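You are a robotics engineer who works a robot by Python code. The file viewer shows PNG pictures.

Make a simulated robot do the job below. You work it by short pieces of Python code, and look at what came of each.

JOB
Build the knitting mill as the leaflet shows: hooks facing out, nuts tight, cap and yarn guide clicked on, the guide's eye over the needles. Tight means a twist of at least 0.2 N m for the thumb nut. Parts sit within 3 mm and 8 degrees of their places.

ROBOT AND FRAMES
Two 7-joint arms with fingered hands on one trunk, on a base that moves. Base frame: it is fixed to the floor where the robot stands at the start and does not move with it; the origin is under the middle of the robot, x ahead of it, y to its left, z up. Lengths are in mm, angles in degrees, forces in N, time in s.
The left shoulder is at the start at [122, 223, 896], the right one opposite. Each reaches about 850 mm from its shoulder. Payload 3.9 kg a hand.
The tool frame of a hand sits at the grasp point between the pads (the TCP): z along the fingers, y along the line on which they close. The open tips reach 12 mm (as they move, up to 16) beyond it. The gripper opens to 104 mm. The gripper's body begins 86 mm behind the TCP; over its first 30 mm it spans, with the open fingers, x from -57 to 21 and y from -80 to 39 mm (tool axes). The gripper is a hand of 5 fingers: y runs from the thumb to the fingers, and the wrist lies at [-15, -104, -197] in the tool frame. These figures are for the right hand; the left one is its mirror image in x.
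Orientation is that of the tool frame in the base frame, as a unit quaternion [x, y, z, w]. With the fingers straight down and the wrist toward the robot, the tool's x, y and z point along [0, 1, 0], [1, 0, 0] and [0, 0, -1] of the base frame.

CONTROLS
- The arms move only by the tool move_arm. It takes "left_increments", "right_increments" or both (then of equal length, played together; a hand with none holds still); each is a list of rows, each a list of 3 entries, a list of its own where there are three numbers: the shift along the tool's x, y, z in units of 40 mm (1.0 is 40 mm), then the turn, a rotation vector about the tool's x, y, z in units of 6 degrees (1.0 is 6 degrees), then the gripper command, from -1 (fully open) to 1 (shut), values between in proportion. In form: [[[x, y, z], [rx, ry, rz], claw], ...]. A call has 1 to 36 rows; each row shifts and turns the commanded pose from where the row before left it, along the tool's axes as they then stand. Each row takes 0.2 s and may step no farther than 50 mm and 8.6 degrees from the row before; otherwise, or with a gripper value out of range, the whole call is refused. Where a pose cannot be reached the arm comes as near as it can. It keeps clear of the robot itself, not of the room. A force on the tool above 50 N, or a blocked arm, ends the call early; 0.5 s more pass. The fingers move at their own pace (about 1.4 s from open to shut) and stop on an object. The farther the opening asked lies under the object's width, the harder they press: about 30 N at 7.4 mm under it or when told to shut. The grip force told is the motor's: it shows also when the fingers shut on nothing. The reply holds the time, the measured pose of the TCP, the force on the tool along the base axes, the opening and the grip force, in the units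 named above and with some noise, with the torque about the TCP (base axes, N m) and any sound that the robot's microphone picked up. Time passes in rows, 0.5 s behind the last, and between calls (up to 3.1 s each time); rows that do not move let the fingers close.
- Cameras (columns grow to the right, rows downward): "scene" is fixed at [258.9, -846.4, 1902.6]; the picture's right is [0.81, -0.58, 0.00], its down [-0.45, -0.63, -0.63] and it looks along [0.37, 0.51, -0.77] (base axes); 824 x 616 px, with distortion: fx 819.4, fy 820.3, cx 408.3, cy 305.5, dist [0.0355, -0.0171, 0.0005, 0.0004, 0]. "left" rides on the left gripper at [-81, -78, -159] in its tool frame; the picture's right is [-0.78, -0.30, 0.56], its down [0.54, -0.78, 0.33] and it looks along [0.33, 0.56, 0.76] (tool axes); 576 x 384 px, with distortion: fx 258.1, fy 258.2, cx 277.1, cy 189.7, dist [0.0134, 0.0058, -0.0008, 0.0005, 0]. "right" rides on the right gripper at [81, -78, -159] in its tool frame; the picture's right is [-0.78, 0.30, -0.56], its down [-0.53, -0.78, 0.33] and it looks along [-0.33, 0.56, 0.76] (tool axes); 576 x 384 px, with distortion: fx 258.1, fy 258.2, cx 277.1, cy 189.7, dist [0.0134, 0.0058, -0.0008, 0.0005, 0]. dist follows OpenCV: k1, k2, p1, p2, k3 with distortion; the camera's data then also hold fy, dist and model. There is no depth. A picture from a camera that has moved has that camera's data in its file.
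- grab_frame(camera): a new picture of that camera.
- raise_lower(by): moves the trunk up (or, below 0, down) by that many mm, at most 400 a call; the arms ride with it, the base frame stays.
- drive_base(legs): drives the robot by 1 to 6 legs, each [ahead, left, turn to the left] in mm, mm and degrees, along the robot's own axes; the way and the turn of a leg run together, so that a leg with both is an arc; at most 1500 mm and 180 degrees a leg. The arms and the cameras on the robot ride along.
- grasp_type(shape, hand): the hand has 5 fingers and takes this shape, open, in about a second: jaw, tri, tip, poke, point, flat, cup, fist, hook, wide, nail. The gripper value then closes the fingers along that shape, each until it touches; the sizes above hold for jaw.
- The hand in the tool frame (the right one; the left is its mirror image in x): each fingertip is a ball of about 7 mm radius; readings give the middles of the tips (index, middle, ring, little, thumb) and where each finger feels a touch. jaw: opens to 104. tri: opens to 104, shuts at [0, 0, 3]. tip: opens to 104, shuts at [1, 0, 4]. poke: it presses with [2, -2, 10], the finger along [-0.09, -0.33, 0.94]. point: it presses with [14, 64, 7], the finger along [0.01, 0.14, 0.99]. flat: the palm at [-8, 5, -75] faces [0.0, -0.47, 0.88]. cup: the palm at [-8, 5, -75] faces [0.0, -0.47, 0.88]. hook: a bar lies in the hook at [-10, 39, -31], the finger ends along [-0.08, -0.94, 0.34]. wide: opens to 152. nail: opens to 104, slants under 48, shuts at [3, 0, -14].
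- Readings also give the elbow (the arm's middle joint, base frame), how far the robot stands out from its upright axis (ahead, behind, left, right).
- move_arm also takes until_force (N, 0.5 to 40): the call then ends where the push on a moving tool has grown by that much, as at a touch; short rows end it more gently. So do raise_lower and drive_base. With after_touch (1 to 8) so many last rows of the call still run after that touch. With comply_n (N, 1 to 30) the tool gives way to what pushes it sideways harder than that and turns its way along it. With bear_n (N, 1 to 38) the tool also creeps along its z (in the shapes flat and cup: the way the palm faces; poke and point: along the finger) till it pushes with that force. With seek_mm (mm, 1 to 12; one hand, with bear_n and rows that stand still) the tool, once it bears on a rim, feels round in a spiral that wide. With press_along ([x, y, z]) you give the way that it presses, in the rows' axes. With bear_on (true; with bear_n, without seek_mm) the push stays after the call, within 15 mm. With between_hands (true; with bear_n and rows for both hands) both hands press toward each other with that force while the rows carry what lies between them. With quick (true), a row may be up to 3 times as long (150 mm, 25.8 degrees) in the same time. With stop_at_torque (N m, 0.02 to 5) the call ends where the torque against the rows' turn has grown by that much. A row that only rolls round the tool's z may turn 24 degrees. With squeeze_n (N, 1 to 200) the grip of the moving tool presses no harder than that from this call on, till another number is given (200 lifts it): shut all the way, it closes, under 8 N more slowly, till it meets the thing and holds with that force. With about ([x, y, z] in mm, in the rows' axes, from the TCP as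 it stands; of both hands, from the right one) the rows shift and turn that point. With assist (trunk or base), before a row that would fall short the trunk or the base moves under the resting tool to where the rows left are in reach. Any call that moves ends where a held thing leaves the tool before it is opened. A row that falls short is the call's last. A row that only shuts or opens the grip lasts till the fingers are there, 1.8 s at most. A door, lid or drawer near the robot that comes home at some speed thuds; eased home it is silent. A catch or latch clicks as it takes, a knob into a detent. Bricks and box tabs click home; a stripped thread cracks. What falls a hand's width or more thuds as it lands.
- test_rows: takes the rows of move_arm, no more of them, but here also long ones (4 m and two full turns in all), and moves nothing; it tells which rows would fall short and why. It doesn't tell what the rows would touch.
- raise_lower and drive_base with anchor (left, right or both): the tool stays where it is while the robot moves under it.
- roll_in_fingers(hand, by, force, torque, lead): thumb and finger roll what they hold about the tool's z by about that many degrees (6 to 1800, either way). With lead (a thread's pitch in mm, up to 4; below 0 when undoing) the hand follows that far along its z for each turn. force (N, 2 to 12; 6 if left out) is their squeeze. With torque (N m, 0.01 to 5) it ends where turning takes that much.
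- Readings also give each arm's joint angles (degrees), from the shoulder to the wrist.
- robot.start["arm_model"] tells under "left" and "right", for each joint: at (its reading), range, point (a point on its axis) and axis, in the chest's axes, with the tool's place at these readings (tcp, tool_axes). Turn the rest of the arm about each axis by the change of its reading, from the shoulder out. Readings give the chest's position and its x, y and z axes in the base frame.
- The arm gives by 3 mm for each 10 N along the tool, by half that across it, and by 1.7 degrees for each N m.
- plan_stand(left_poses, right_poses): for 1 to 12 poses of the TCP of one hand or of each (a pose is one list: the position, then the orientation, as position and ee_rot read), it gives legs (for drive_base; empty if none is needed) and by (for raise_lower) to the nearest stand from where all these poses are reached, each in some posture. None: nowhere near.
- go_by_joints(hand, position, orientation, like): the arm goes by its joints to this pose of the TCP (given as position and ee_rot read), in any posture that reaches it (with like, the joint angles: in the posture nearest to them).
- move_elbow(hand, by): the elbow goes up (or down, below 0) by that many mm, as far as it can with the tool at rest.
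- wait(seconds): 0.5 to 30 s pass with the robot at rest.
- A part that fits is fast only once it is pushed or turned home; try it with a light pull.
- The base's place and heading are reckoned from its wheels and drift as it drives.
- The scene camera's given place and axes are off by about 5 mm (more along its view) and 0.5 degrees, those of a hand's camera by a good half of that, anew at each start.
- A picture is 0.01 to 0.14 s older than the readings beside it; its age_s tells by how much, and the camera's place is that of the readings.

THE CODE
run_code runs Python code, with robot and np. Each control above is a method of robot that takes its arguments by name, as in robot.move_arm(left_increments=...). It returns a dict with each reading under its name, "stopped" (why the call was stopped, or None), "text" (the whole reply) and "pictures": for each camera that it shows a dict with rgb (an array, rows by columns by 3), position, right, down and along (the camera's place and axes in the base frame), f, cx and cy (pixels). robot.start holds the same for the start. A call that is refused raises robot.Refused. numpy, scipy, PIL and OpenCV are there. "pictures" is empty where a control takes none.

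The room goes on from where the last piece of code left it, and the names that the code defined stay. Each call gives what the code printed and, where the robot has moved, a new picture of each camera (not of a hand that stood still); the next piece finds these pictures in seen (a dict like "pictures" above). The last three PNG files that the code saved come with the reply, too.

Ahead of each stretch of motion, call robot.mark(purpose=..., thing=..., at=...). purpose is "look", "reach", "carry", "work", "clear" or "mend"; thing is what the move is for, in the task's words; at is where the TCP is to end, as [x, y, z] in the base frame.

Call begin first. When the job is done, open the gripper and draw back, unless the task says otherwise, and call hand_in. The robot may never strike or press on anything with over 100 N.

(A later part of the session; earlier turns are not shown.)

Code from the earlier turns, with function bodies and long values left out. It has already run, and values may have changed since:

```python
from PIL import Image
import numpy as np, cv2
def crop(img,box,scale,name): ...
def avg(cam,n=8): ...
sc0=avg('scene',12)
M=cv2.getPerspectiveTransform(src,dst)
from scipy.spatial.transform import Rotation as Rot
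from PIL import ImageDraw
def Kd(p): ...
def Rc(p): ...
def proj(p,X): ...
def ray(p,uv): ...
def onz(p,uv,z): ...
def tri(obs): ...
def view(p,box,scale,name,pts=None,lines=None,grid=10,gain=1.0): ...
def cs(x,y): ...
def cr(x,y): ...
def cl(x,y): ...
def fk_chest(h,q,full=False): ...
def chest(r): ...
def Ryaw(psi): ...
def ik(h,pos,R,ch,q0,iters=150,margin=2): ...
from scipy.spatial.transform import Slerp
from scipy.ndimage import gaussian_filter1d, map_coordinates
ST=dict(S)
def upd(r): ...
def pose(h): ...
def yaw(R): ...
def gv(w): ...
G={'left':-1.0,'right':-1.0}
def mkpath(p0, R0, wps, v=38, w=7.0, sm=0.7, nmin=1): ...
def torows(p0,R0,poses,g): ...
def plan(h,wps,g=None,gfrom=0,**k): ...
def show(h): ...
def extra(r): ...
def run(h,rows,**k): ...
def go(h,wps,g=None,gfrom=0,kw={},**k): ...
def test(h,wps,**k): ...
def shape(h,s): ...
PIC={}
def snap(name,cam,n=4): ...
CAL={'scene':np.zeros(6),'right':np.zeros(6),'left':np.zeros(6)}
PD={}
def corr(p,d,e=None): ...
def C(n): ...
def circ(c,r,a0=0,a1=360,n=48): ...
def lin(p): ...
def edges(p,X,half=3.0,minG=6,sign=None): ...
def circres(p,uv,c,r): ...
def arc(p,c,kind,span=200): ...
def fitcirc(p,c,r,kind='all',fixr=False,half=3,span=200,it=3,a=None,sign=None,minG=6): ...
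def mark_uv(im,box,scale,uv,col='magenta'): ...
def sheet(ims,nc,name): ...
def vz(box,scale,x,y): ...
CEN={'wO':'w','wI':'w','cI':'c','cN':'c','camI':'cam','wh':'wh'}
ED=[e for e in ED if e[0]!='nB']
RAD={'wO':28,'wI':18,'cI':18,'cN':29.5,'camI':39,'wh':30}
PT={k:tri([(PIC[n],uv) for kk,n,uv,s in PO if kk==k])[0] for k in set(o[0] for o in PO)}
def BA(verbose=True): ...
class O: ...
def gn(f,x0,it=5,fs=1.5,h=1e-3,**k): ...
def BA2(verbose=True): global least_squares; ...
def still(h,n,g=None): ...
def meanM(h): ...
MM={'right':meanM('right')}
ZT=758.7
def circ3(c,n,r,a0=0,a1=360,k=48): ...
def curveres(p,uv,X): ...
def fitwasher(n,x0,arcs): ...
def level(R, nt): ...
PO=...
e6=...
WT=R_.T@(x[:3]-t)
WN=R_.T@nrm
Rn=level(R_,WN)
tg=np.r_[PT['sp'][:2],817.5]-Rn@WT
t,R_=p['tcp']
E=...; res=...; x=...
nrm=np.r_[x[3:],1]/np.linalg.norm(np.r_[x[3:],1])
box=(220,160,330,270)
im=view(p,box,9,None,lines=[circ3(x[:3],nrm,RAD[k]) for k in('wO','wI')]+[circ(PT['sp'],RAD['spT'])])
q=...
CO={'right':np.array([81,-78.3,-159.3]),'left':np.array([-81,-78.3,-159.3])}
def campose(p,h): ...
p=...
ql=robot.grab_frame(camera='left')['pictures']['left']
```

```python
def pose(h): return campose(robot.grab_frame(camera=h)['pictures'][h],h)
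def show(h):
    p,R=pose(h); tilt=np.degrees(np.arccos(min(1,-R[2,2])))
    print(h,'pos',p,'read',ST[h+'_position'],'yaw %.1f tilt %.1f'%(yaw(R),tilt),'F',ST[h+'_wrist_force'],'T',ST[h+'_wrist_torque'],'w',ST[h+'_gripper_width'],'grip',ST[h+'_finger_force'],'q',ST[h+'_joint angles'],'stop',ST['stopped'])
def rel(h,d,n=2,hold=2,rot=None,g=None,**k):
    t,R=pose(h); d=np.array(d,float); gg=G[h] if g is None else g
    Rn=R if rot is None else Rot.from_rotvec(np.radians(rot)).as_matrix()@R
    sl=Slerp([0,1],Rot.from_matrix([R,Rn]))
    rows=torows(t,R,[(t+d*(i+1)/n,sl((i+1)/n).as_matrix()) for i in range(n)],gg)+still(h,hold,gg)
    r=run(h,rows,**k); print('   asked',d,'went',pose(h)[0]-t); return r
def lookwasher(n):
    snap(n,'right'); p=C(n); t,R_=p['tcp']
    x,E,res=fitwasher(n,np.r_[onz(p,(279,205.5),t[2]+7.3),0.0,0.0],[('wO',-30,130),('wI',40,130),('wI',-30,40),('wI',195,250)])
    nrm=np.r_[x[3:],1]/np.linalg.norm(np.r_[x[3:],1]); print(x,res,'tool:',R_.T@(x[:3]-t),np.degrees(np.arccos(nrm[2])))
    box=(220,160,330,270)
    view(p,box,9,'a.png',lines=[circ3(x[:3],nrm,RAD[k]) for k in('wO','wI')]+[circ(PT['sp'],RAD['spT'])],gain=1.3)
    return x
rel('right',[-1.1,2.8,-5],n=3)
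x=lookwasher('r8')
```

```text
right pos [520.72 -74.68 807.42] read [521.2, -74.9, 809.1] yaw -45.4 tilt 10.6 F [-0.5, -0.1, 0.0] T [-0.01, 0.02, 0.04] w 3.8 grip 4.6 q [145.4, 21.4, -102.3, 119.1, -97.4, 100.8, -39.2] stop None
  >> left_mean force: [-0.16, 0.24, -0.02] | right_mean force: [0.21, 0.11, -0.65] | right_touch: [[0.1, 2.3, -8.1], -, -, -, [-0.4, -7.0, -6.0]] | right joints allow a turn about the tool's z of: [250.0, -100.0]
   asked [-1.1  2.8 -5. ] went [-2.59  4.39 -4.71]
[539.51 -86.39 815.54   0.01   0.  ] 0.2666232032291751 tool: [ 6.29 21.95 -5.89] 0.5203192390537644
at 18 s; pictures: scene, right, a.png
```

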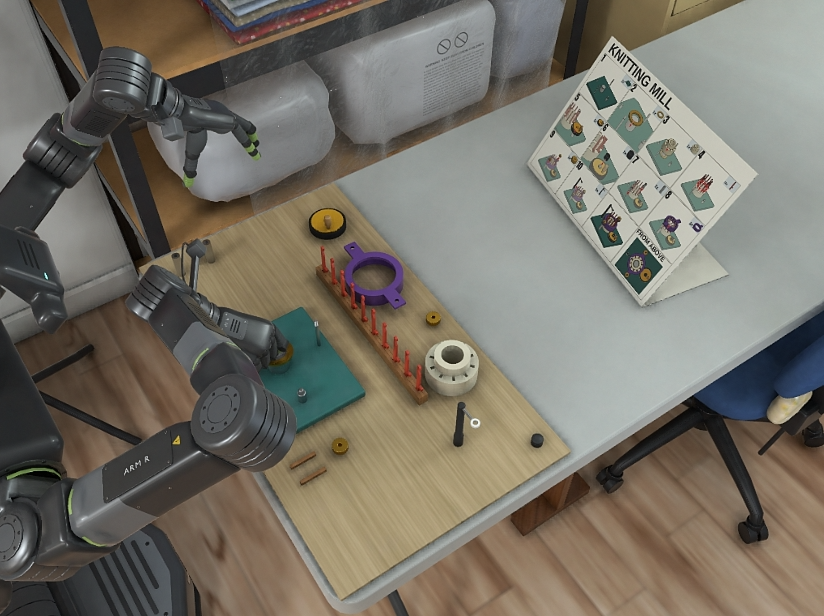

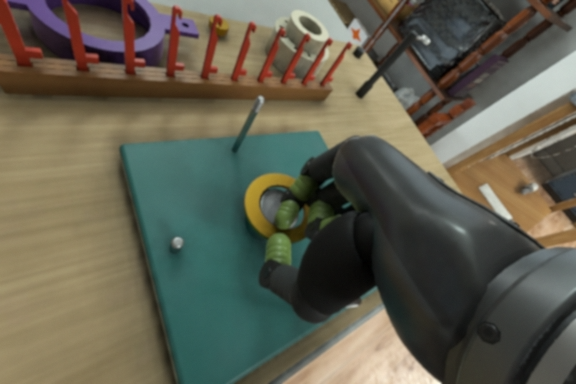

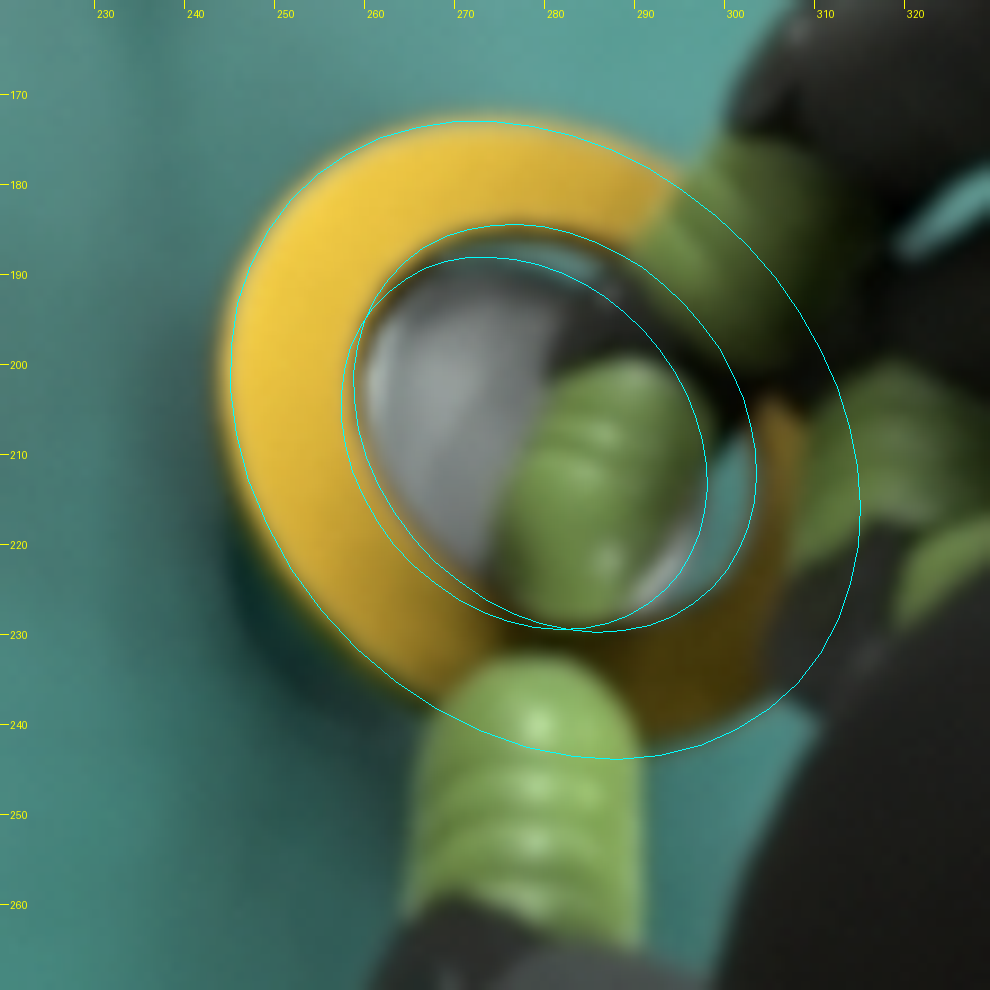

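```python
def gray(p): return cv2.cvtColor(p['rgb'],cv2.COLOR_RGB2GRAY).astype(np.float32)
def track(pa,pb,X,nrm=(0,0,1),hw=7,sr=5):
    # patch of pa about X, warped by the plane through X into pb, matched there
    ub=proj(pb,X)[0]; H,W=pb['rgb'].shape[:2]
    if not(hw+sr+1<ub[0]<W-hw-sr-2 and hw+sr+1<ub[1]<H-hw-sr-2): return None,0
    g=np.stack(np.meshgrid(np.arange(-hw,hw+1),np.arange(-hw,hw+1)),-1).reshape(-1,2)+ub
    v=ray(pb,g); n=np.array(nrm,float); Y=pb['position']+v*(((X-pb['position'])@n)/(v@n))[:,None]; ua=proj(pa,Y)
    sam=lambda p,u:np.stack([map_coordinates(p['rgb'][:,:,c].astype(float),[u[:,1],u[:,0]],order=1,mode='nearest') for c in range(3)],1)
    T=sam(pa,ua); T=T-T.mean(0); T/=np.linalg.norm(T)
    img=[pb['rgb'][:,:,c].astype(float) for c in range(3)]
    def sc_(d):
        u=g+d; B=np.stack([map_coordinates(i,[u[:,1],u[:,0]],order=1) for i in img],1); B=B-B.mean(0); return (B*T).sum()/(np.linalg.norm(B)+1e-9)
    best=max(((sc_(np.array([a,b])),a,b) for a in range(-sr,sr+1) for b in range(-sr,sr+1)))
    d=np.array(best[1:],float)
    for st in(.5,.25,.12,.06):
        best=max(((sc_(d+st*np.array([a,b])),a,b) for a in(-1,0,1) for b in(-1,0,1))); d=d+st*np.array(best[1:])
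    return ub+d,best[0]
p6=C('r6')
FE={k:PT[k] for k in('studFar','studFarB','peg','nutA','camHoleR','c','guideTop')}
FE['cFL']=onz(p6,vz((0,0),6,475,1070),778.5); FE['cFR']=onz(p6,vz((190,20),6,582,816),778.5); FE['rackR']=onz(p6,vz((190,20),6,640,630),ZT)
def truepose(n,ref='r6',FE=FE,rot=.1):
    p=corr(PIC[n],CAL[PIC[n]['cam']]); ob=[]
    for k,X in FE.items():
        uv,s=track(C(ref),p,X)
        if uv is not None and s>.85: ob.append((k,X,uv))
    f=lambda d:np.r_[np.concatenate([(proj(corr(p,d),X)[0]-uv)/.25 for k,X,uv in ob]),d[:3]/1.5,d[3:]/rot]
    o=gn(f,np.zeros(6)); q=corr(p,o.x); print(n,len(ob),'cam shift',q['position']-p['position'],'rot',o.x[3:],'rms px',np.sqrt(np.mean(o.fun[:-6]**2))*.25)
    return o.x
for n in('r7','r8'):
    d=truepose(n,rot=.3); print('  given',campose(PIC[n],'right')[0],'true',campose(corr(PIC[n],d),'right')[0])
print('read r7 [521.4 -77.9 812.5], r8',ST['right_position'])
```

```text
r7 8 cam shift [-0.31  1.58  0.88] rot [0.09 0.22 0.03] rms px 0.3588976060840481
  given [523.31 -79.07 812.13] true [523.01 -76.82 812.62]
r8 8 cam shift [ 0.64 -0.02  0.25] rot [ 0.06  0.08 -0.02] rms px 0.28794370625826926
  given [520.72 -74.68 807.42] true [521.31 -74.4  807.49]
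read r7 [521.4 -77.9 812.5], r8 [521.2, -74.9, 809.1]
at 18 s; pictures: none, as the robot has not moved
```

```python
t,R=pose('right')
rows=torows(t,R,[(t+[1.0,-2.1,-1.5],R),(t+[1.0,-2.1,-3.3],R),(t+[1.0,-2.1,-5],R)],1.0)+still('right',2)
r=run('right',rows)
snap('r9','right'); PD['r9']=truepose('r9',rot=.2)
p=C('r9'); t,R_=campose(corr(PIC['r9'],PD['r9']),'right'); print(t)
x,E,res=fitwasher('r9',np.r_[onz(p,(279,205.5),t[2]+7.3),0.0,0.0],[('wO',-30,130),('wI',40,130),('wI',-30,40),('wI',195,250)])
nrm=np.r_[x[3:],1]/np.linalg.norm(np.r_[x[3:],1]); print(x,res,'tool:',R_.T@(x[:3]-t),np.degrees(np.arccos(nrm[2])))
box=(220,160,330,270)
view(p,box,9,'a.png',lines=[circ3(x[:3],nrm,RAD[k]) for k in('wO','wI')]+[circ(PT['sp'],RAD['spT'])],gain=1.3)
view(p,box,9,'b.png',gain=1.3)
```

```text
right pos [521.63 -77.5  801.3 ] read [521.1, -78.4, 801.2] yaw -45.4 tilt 10.6 F [-0.3, 1.1, 0.2] T [0.0, 0.01, 0.04] w 3.9 grip 2.9 q [144.9, 21.9, -102.9, 119.8, -98.2, 100.5, -38.8] stop None
  >> left_mean force: [0.01, 0.02, -0.4] | right_mean force: [-0.04, 0.65, 0.62] | right_touch: [[0.0, 3.8, -7.7], -, -, -, [0.5, -7.8, -7.3]] | right joints allow a turn about the tool's z of: [250.0, -100.0]
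r9 8 cam shift [-0.33 -0.27  0.18] rot [-0.02  0.11 -0.02] rms px 0.37787278819788783
[521.53 -77.5  801.36]
[539.75 -90.65 809.51  -0.17  -0.15] 0.19461522444418952 tool: [ 4.93 22.56 -6.2 ] 12.65124124911098
at 19 s; pictures: scene, right, a.png, b.png
```

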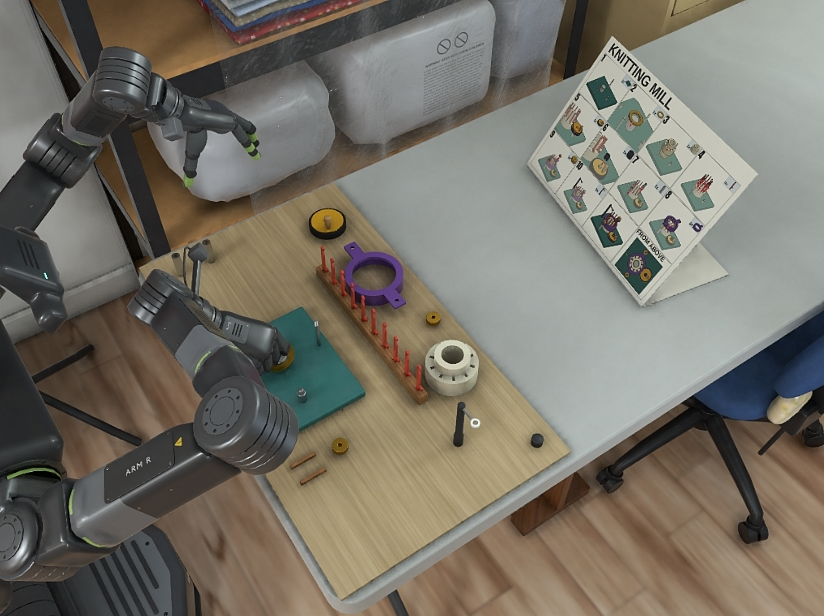

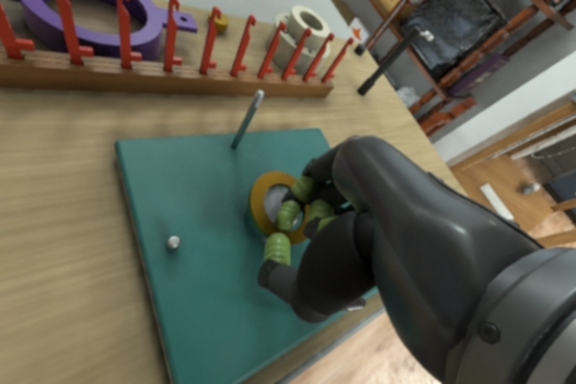

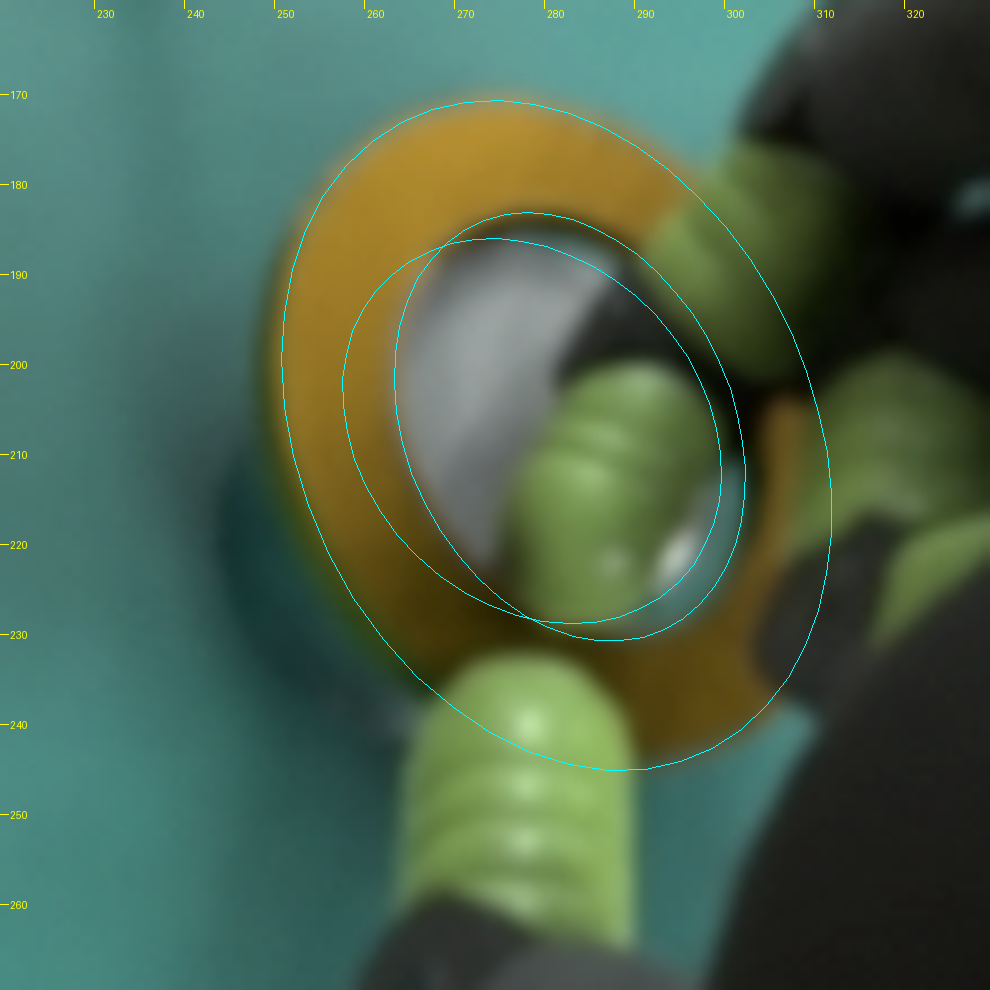

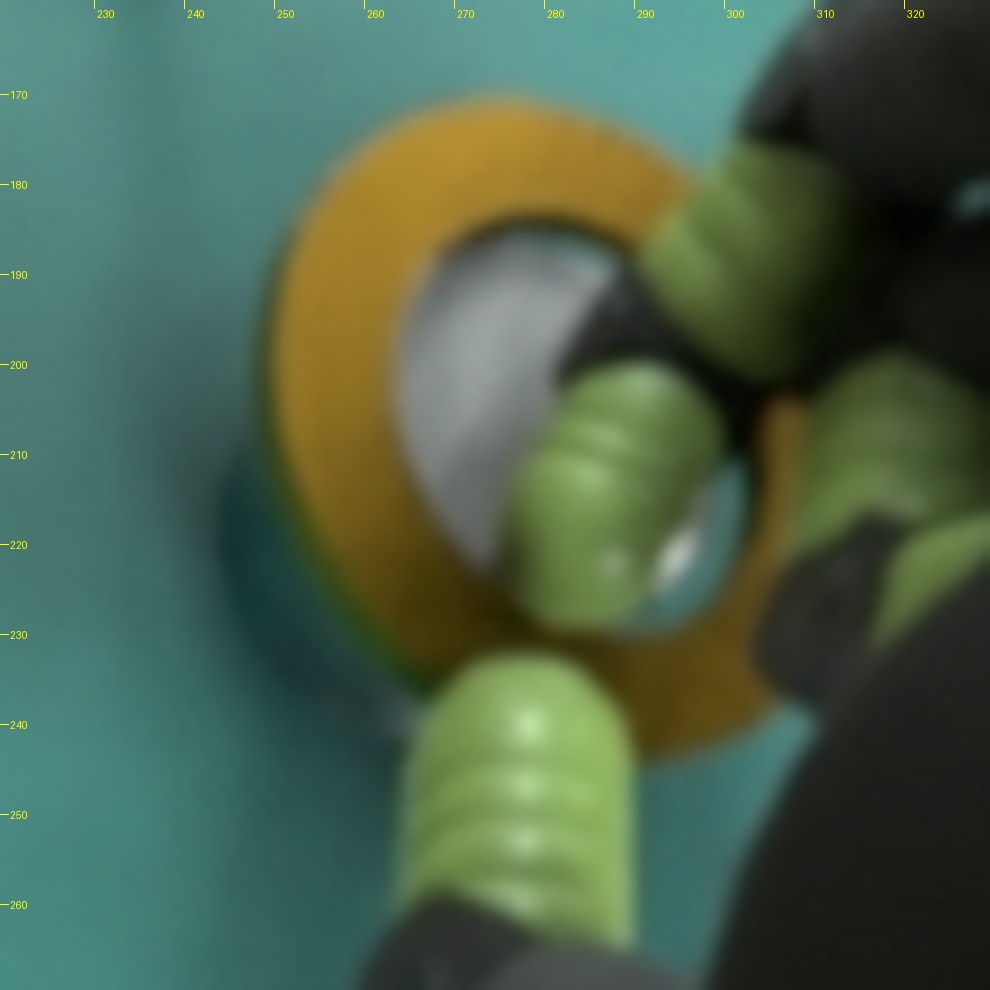

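```python
t,R=pose('right')
rows=torows(t,R,[(t+[.8,1.1,0],R),(t+[1.7,2.2,0],R)],1.0)+still('right',2)
r=run('right',rows)
snap('r10','right'); PD['r10']=truepose('r10',rot=.2)
p=C('r10'); t,R_=campose(corr(PIC['r10'],PD['r10']),'right'); print(t)
x,E,res=fitwasher('r10',np.r_[onz(p,(281,206),t[2]+7.3),-.1,-.1],[('wO',-30,130),('wI',40,130),('wI',-30,40),('wI',195,250)])
nrm=np.r_[x[3:],1]/np.linalg.norm(np.r_[x[3:],1]); print(x,res,'tool:',R_.T@(x[:3]-t),np.degrees(np.arccos(nrm[2])))
view(p,box,9,'a.png',lines=[circ3(x[:3],nrm,RAD[k]) for k in('wO','wI')]+[circ(PT['sp'],RAD['spT'])],gain=1.3)
view(p,box,9,'b.png',gain=1.3)
```

```text
right pos [523.18 -75.36 802.92] read [523.3, -73.2, 802.3] yaw -45.5 tilt 10.7 F [-1.2, 2.6, 1.1] T [-0.03, -0.01, -0.02] w 2.0 grip 3.4 q [144.7, 21.3, -102.8, 119.0, -98.2, 100.5, -39.0] stop stopped in row 4 (right hand): the held thing left the tool; the commanded pose is now the measured one
  >> left_mean force: [0.08, 0.03, 0.1] | right_mean force: [-0.88, 0.36, 0.37] | right_touch: [-, -, -, -, [-0.5, -5.4, -7.1]] | right joints allow a turn about the tool's z of: [250.0, -100.0] | stopped in row 4 (right hand): the held thing left the tool; the commanded pose is now the measured one
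r10 8 cam shift [ 0.22  1.21 -1.03] rot [0.06 0.17 0.08] rms px 0.37190155786303186
[523.42 -73.67 801.61]
[545.19 -89.74 806.32  -0.09   0.05] 0.34630479033313777 tool: [ 4.73 26.94 -2.47] 5.825937471367627
at 21 s; pictures: scene, right, a.png, b.png
```

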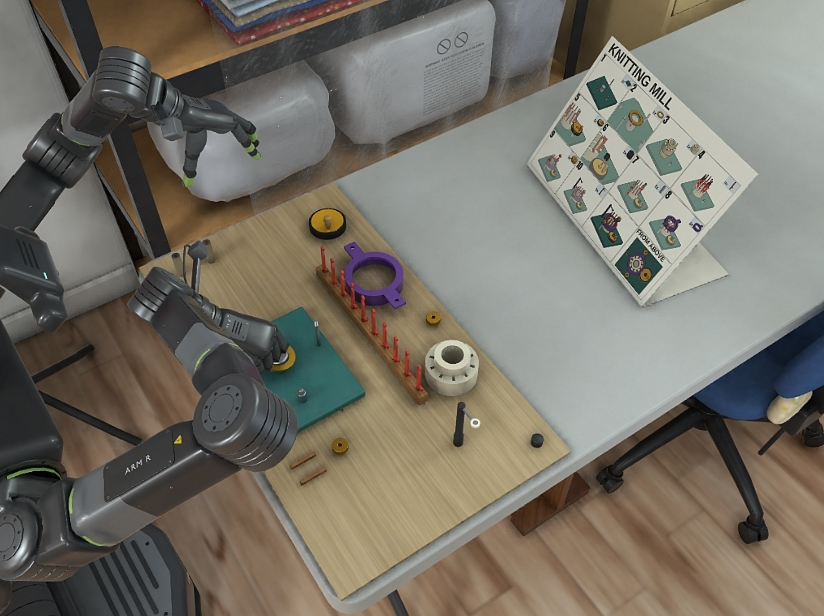

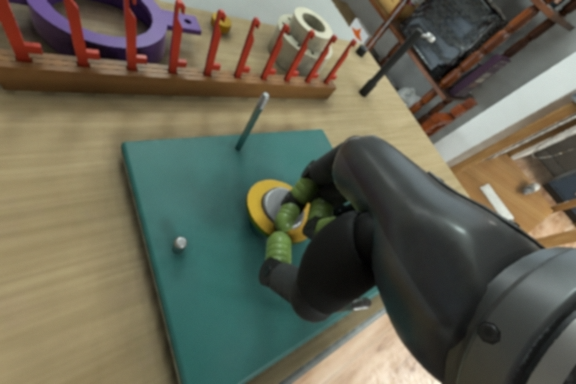

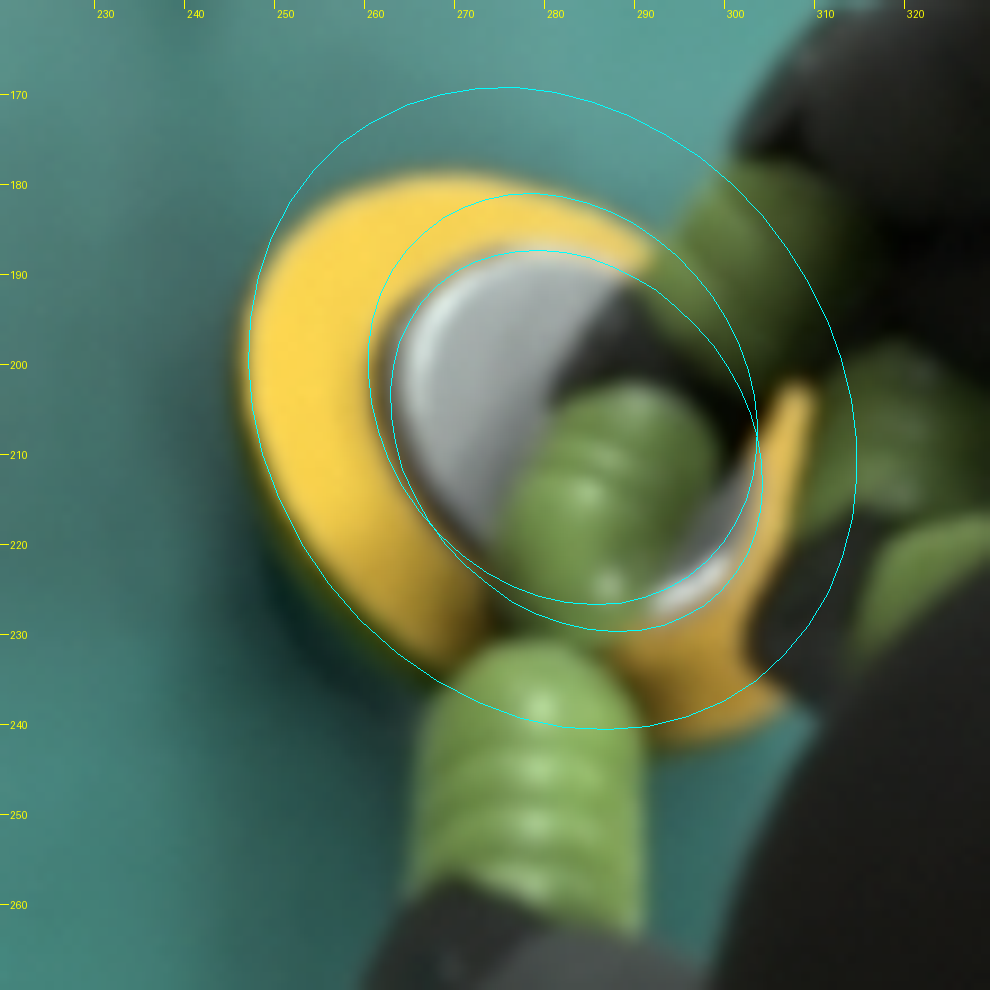

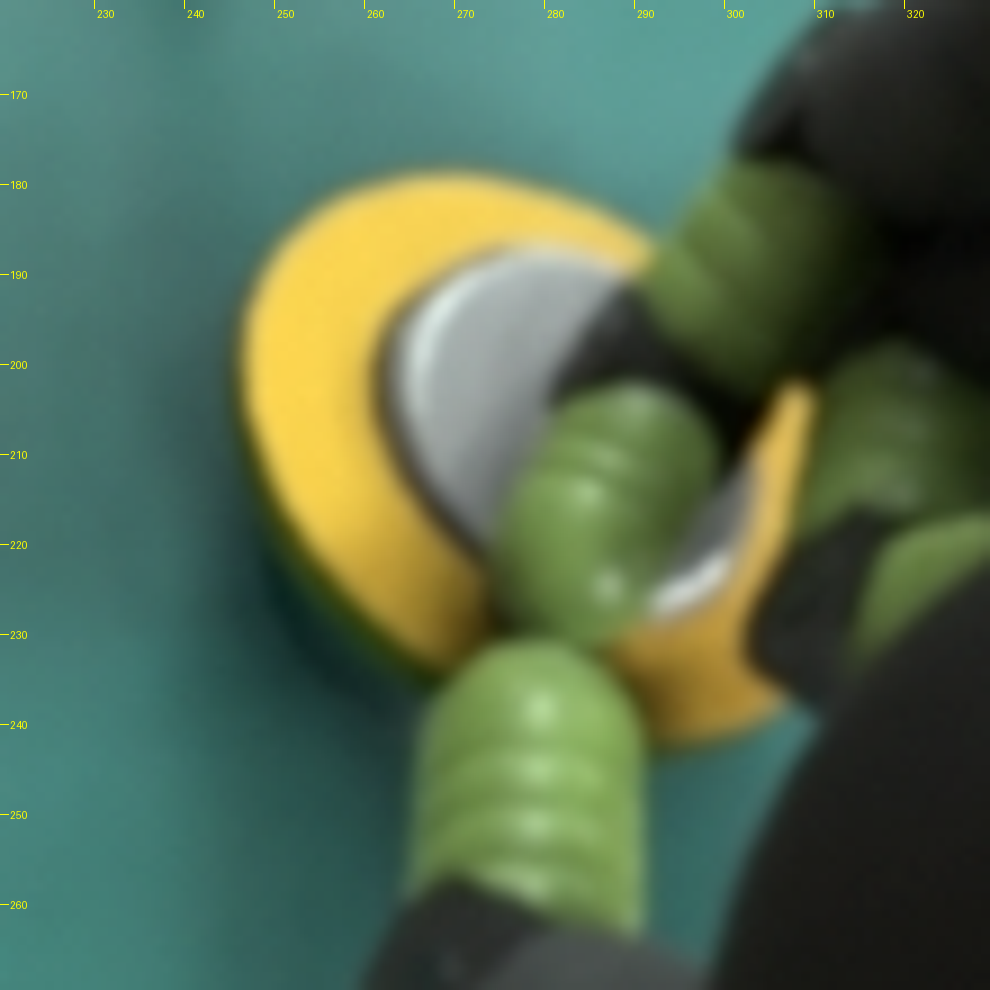

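```python
t,R=pose('right')
robot.mark(purpose='clear',thing='washer',at=(t+[0,0,60]).tolist())
g=gv(24)
rows=torows(t,R,[(t+[0,0,1],R),(t+[0,0,3],R),(t+[0,0,8],R),(t+[0,0,20],R),(t+[3,-3,42],R),(t+[8,-10,62],R),(t+[10,-14,70],R)],g)
r=run('right',rows)
snap('r11','right')
view(C('r11'),(130,170,330,340),6,'a.png',lines=[circ(PT['sp'],RAD['spT']),circ(np.r_[PT['sp'][:2],782],28.9)])
```

```text
right pos [532.74 -88.76 872.73] read [533.0, -87.5, 872.2] yaw -45.5 tilt 10.6 F [0.0, 0.2, 0.6] T [0.01, -0.02, 0.02] w 24.7 grip 0.1 q [150.3, 24.5, -97.8, 113.4, -93.2, 103.9, -49.3] stop None
  >> right joints allow a turn about the tool's z of: [250.0, -100.0]
at 23 s; pictures: scene, right, a.png
```

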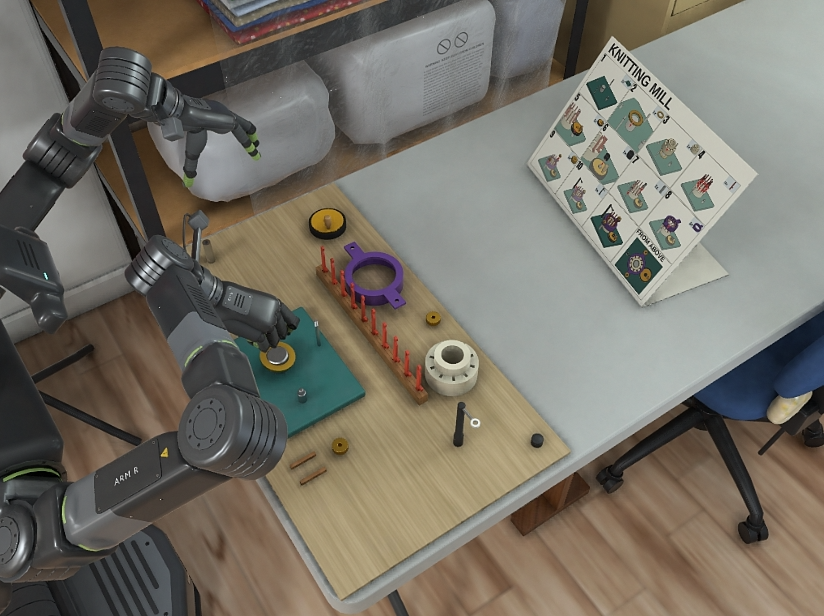

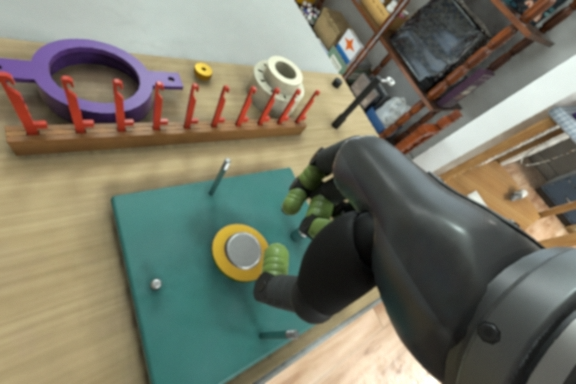

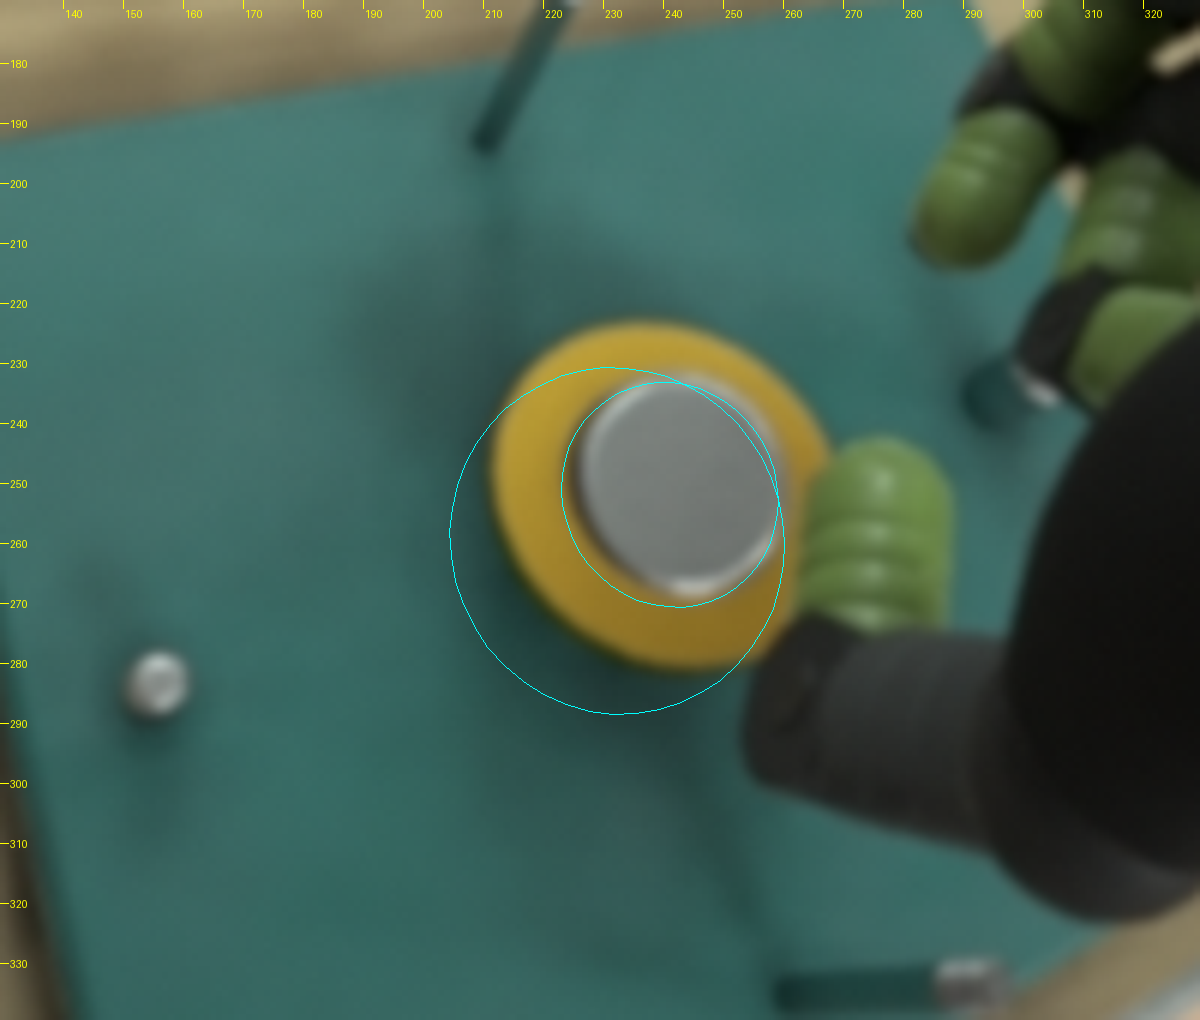

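```python
snap('r12','right'); PD['r12']=truepose('r12',rot=.2); p=C('r12')
x,E,res=fitwasher('r12',np.r_[onz(p,(240,251.5),802),0.1,0],[('wO',-90,170),('wI',90,160)])
nrm=np.r_[x[3:],1]/np.linalg.norm(np.r_[x[3:],1]); print(x,res,np.degrees(np.arccos(nrm[2])))
view(p,(190,200,300,300),9,'a.png',lines=[circ3(x[:3],nrm,RAD[k]) for k in('wO','wI')]+[circ(PT['sp'],RAD['spT'])])
snap('sc3','scene'); view(C('sc3'),(240,300,370,420),9,'b.png',lines=[circ3(x[:3],nrm,RAD[k]) for k in('wO',)]+[circ(PT['sp'],RAD['spT'])],pts=[PT['studFar'],FE['cFR']])
```

```text
r12 8 cam shift [-0.76  1.76 -1.87] rot [-0.09  0.09  0.01] rms px 0.21188412824760303
[541.63 -87.38 806.56   0.17  -0.13] 0.07902814117170104 12.182650921745397
at 23 s; pictures: a.png, b.png
```

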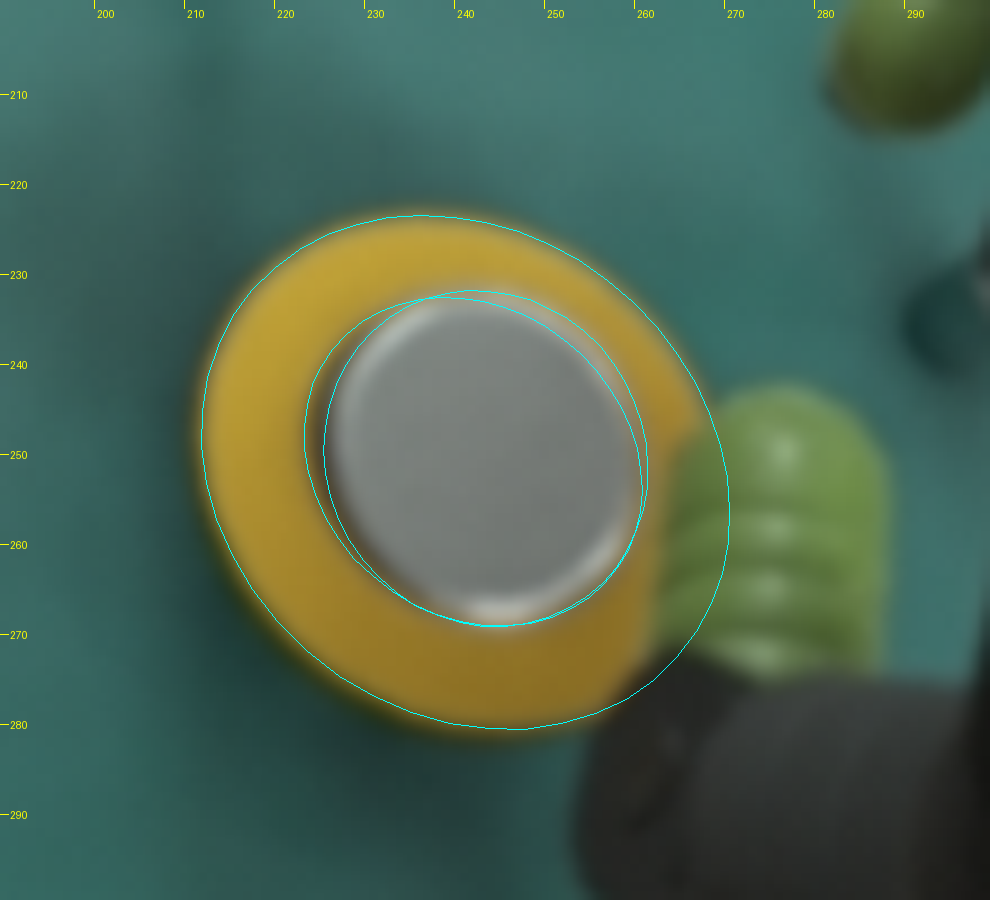

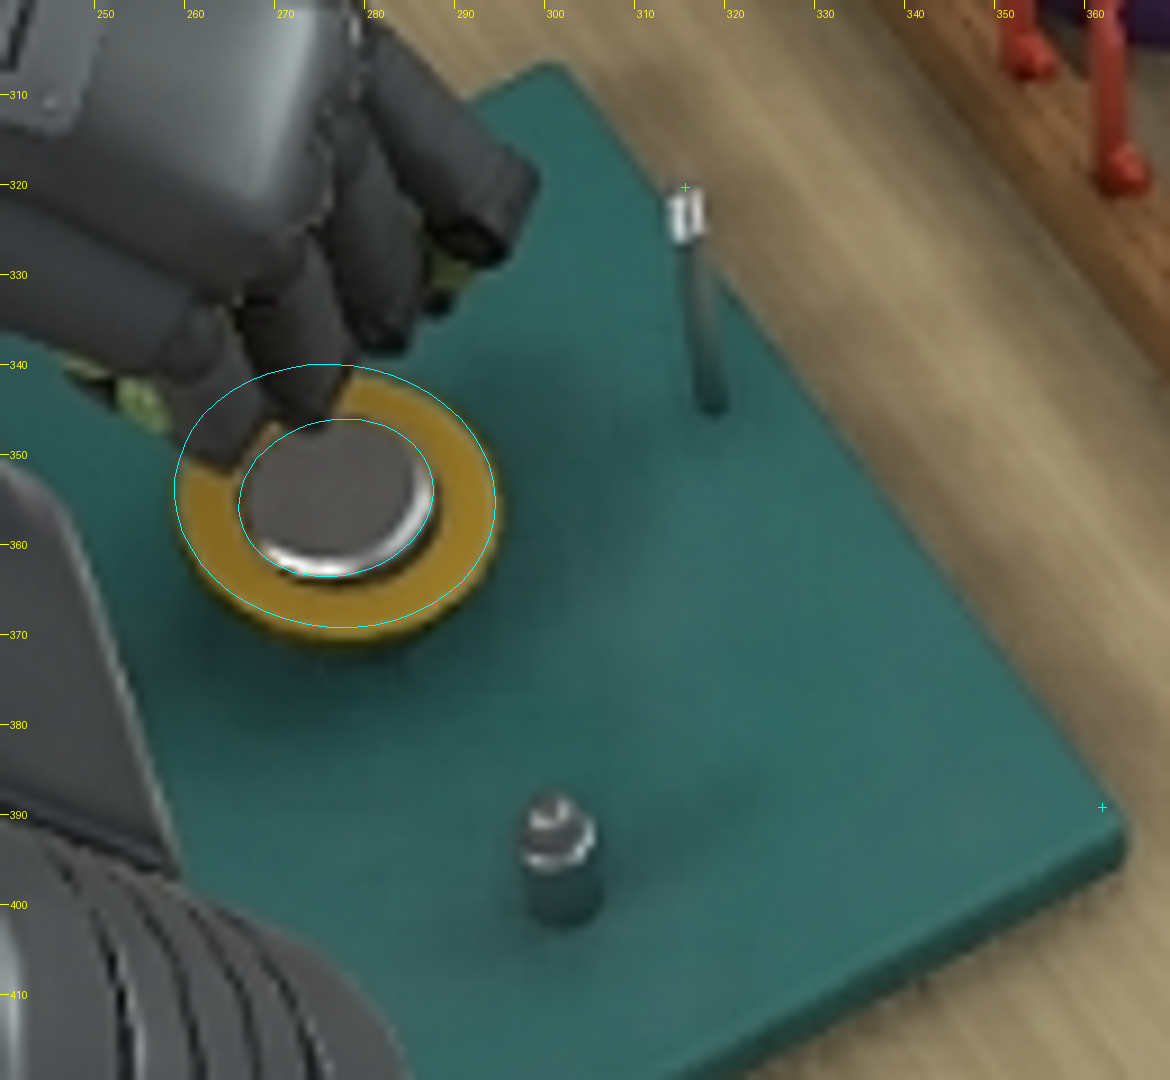

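```python
t,R=campose(corr(PIC['r12'],PD['r12']),'right'); print(t)
tips=np.array(ST['right_fingertips']); print(t+tips@R.T)
th=np.array([541.4-21,-87.8+16,812+7+6]); d=th-(t+R@tips[4]); print(d)
robot.mark(purpose='mend',thing='washer',at=(t+d-[0,0,10]).tolist())
t0,R0=pose('right')
r=go('right',[(t0+d,R0)],v=22)
t0,R0=pose('right')
r=run('right',torows(t0,R0,[(t0-[0,0,2.2*(i+1)],R0) for i in range(5)],G['right']),until_force=2)
snap('r13','right'); PD['r13']=truepose('r13',rot=.2); p=C('r13')
view(p,(200,170,340,310),7,'a.png',lines=[circ(PT['sp'],RAD['spT']),circ(np.r_[PT['sp'][:2],782],28.9)])
```

```text
[532.39 -86.87 870.83]
[[ 545.28 -101.56  885.66]
 [ 516.72  -95.33  915.41]
 [ 501.64 -103.57  921.12]
 [ 491.39 -112.58  924.53]
 [ 517.06  -72.87  885.26]]
[  3.34   1.07 -60.26]
right pos [536.22 -87.68 812.43] read [535.6, -87.4, 812.1] yaw -45.4 tilt 10.7 F [0.5, -0.4, -0.4] T [-0.05, -0.03, 0.0] w 24.7 grip 0.0 q [144.9, 23.8, -102.7, 117.7, -99.1, 100.3, -42.9] stop None
  >> right joints allow a turn about the tool's z of: [250.0, -100.0]
right pos [536.45 -87.71 801.7 ] read [536.0, -87.8, 801.3] yaw -45.4 tilt 10.7 F [-0.3, -1.1, 1.2] T [-0.02, -0.04, 0.02] w 23.2 grip 0.0 q [143.9, 23.8, -103.4, 118.3, -100.3, 99.9, -41.8] stop stopped in row 5 (right hand): the force on the tool changed by as much as was asked; the commanded pose now lies on the row's line, as far along as the tool got
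  >> right_touch: [[-1.8, 14.2, -6.1], -, -, -, -] | right joints allow a turn about the tool's z of: [250.0, -100.0] | stopped in row 5 (right hand): the force on the tool changed by as much as was asked; the commanded pose now lies on the row's line, as far along as the tool got
r13 8 cam shift [-0.68 -0.15 -0.69] rot [0.08 0.03 0.05] rms px 0.3185563098086475
at 26 s; pictures: scene, right, a.png
```

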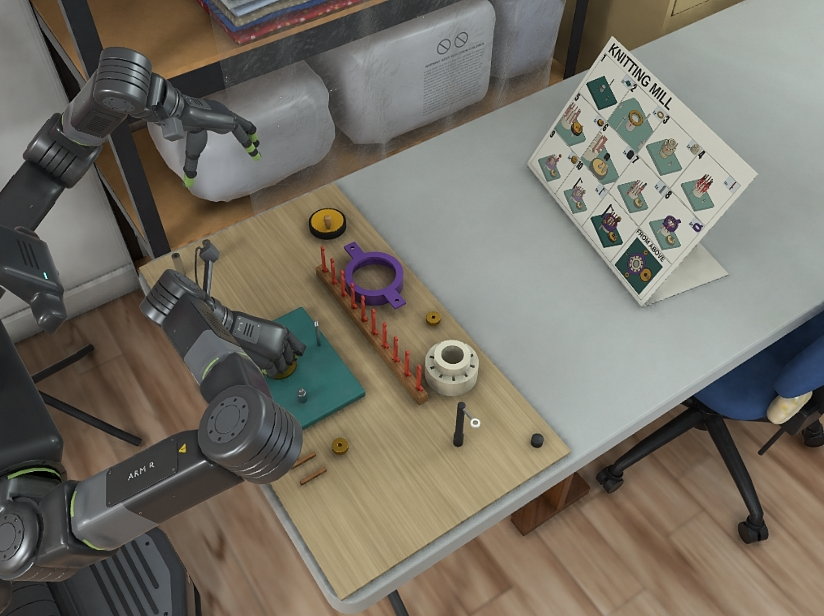

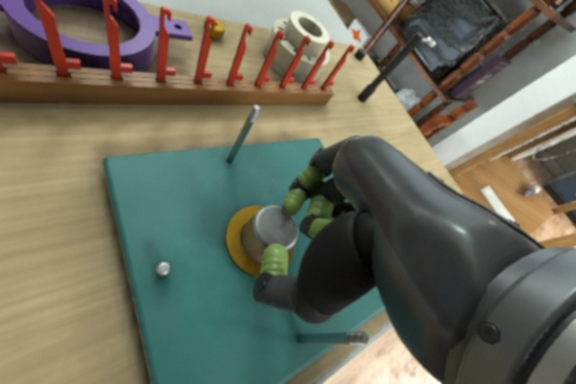

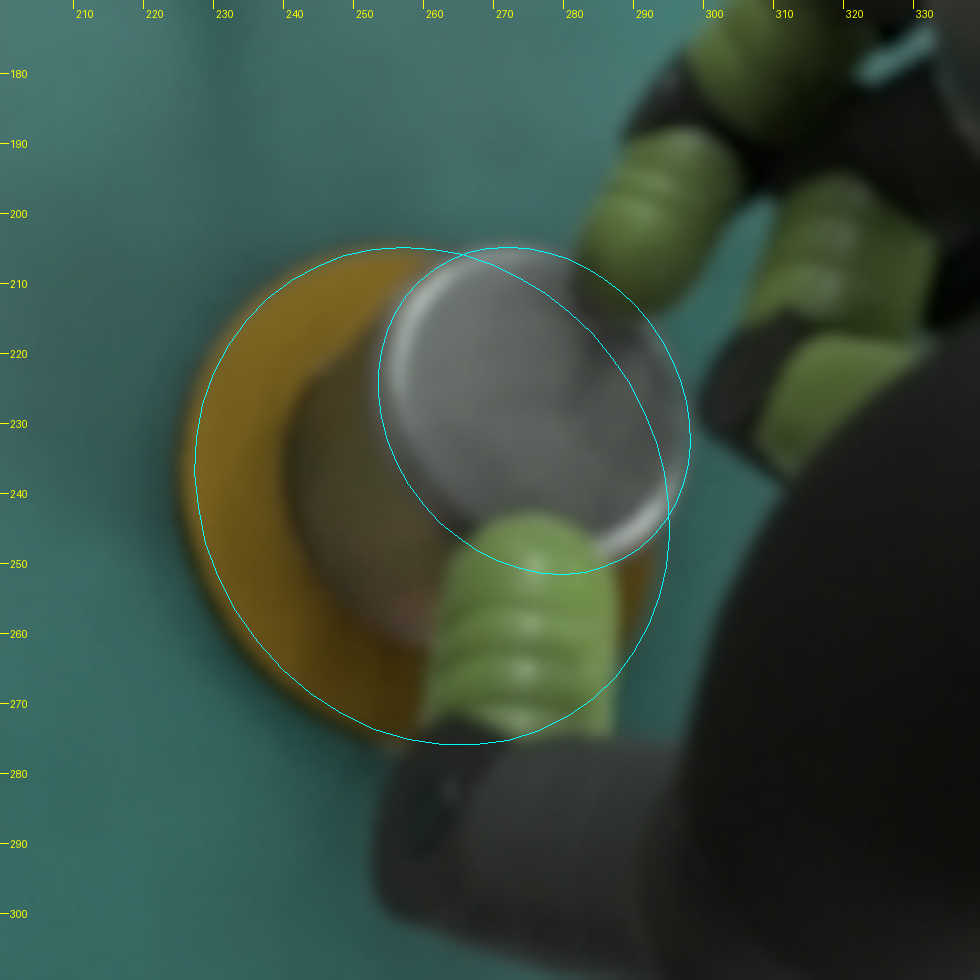

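```python
pa,pb=C('r1'),C('r6')
cc=PT['c']
# shoulder circle
for n in('r1','r6','sc0','r0'):
    p=C(n)
    for z in(796,):
        c2,rr,e,res=fitcirc(p,np.r_[cc[:2],z],44,'near',half=4,span=170); print(n,c2,rr,len(e),res)
sl=[vz((0,0),7,*q) for q in[(358,85),(796,346),(972,323),(1042,223)]]
for z in(795,796,797,798):
    X=onz(pa,sl,z); d=X[:,:2]-cc[:2]; print(z,np.linalg.norm(d,axis=1),np.degrees(np.arctan2(d[:,1],d[:,0])))
sl2=[vz((390,325),7,*q) for q in[(293,224),(296,298),(357,357),(445,377),(532,351),(577,289)]]
for z in(795,797):
    X=onz(C('sc0'),sl2,z); d=X[:,:2]-cc[:2]; print(z,np.linalg.norm(d,axis=1),np.degrees(np.arctan2(d[:,1],d[:,0])))
# rack plane and needles: rectify pictures onto the needles' plane
A=tri([(C('sc0'),cs(722,491)),(C('r0'),cr(832,383)),(C('r1'),vz((0,0),7,625,180)),(C('r6'),vz((190,20),6,745,315))]); print('n10 top',A)
B=tri([(C('sc0'),vz((295,195),8,376,607)),(C('l0'),cl(563,421)),(C('r6'),vz((0,0),6,115,160))]); print('n3?',B)
B=tri([(C('sc0'),vz((295,195),8,297,512)),(C('l0'),cl(479,470)),(C('r6'),vz((0,0),6,115,160))]); print('n2?',B)
B=tri([(C('sc0'),vz((295,195),8,220,415)),(C('l0'),cl(402,516)),(C('r12'),(5,74))]); print('n1?',B)
```

```text
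r1 [ 770.42 -259.83  796.  ] 43.817169481800384 39 0.05207346781102357
r6 [ 769.86 -259.15  796.  ] 43.738097884116065 41 0.0896602871422853
sc0 [ 771.13 -259.73  796.  ] 44.44134730587611 45 0.0737068803019976
r0 [ 770.08 -260.18  796.  ] 44.10682654557241 42 0.08943089147080571
795 [33.91 33.7  33.19 33.78] [ 127.22 -159.27 -122.34  -85.25]
796 [34.33 34.62 33.74 33.66] [ 128.83 -159.73 -123.83  -87.17]
797 [34.77 35.54 34.3  33.57] [ 130.4  -160.17 -125.27  -89.1 ]
798 [35.24 36.46 34.89 33.53] [ 131.94 -160.58 -126.66  -91.03]
795 [34.47 34.6  33.66 33.47 34.13 34.34] [ 127.52  163.27 -159.83 -123.37  -85.88  -50.45]
797 [34.16 35.15 34.84 34.81 35.07 34.54] [ 129.84  165.36 -158.72 -123.69  -87.52  -52.76]
n10 top (array([ 702.53, -261.72,  843.4 ]), array([ 0.7 , -0.58,  0.94, -1.02, -0.45,  0.75,  0.37, -0.21]))
n3? (array([710.43,   1.3 , 849.34]), array([ -8.65, -10.76, -20.83,  11.54,  12.91,  -1.85]))
n2? (array([711.78,   7.83, 845.86]), array([ 0.  , -0.14, -0.15,  0.22,  0.12, -0.04]))
n1? (array([713.17,  41.55, 844.07]), array([ 0.08,  0.8 , -0.12,  0.78,  0.08, -0.5 ]))
at 26 s; pictures: none, as the robot has not moved
```

```python
def rect(p,o,e1,e2,r1,r2,s,grid=5,gain=1.):
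    a=np.arange(r1[0],r1[1],1/s); b=np.arange(r2[1],r2[0],-1/s); Aa,Bb=np.meshgrid(a,b)
    X=np.array(o)+Aa.reshape(-1,1)*np.array(e1)+Bb.reshape(-1,1)*np.array(e2); u=proj(p,X).astype(np.float32)
    img=cv2.remap(p['rgb'],u[:,0].reshape(Aa.shape),u[:,1].reshape(Aa.shape),cv2.INTER_CUBIC)
    im=Image.fromarray(np.clip(img*gain,0,255).astype(np.uint8)); d=ImageDraw.Draw(im)
    if grid:
        for v in np.arange(np.ceil(r1[0]/grid)*grid,r1[1],grid):
            x=(v-r1[0])*s; d.line([x,0,x,6],fill='yellow'); d.text((x+1,6),'%d'%v,fill='yellow')
        for v in np.arange(np.ceil(r2[0]/grid)*grid,r2[1],grid):
            y=(r2[1]-v)*s; d.line([0,y,6,y],fill='yellow'); d.text((8,y-5),'%d'%v,fill='yellow')
    return im
N10=np.array([702.5,-261.7,0]); N1=np.array([713.2,41.5,0]); eh=(N10-N1)/np.linalg.norm(N10-N1); et=np.array([-eh[1],eh[0],0]); print(eh,et)
ims=[rect(C('r1'),N10-1.5*et,eh,[0,0,1],(-15,22),(755,852),10),rect(C('r6'),N1+(N10-N1)*2/9-1.5*et,eh,[0,0,1],(-15,22),(755,852),10),rect(C('r13'),N1+(N10-N1)*3/9-1.5*et,eh,[0,0,1],(-15,22),(755,852),10),rect(C('l0'),N1+(N10-N1)*5/9-1.5*et,eh,[0,0,1],(-15,22),(755,852),10)]
sheet(ims,4,'a.png')
ims=[rect(C(n),np.r_[cc[:2],795.5],[1,0,0],[0,1,0],(-48,48),(-48,48),7,grid=10) for n in('r1','sc0')]
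sheet(ims,2,'b.png')
w=cv2.warpPerspective(sc0['rgb'],np.array([[3,0,-3300],[0,3,-2550],[0,0,1.]])@M,(1050,1000),flags=cv2.INTER_LANCZOS4); Image.fromarray(w).save('c.png')
```

```text
[-0.04 -1.    0.  ] [ 1.   -0.04  0.  ]
at 26 s; pictures: a.png, b.png, c.png
```

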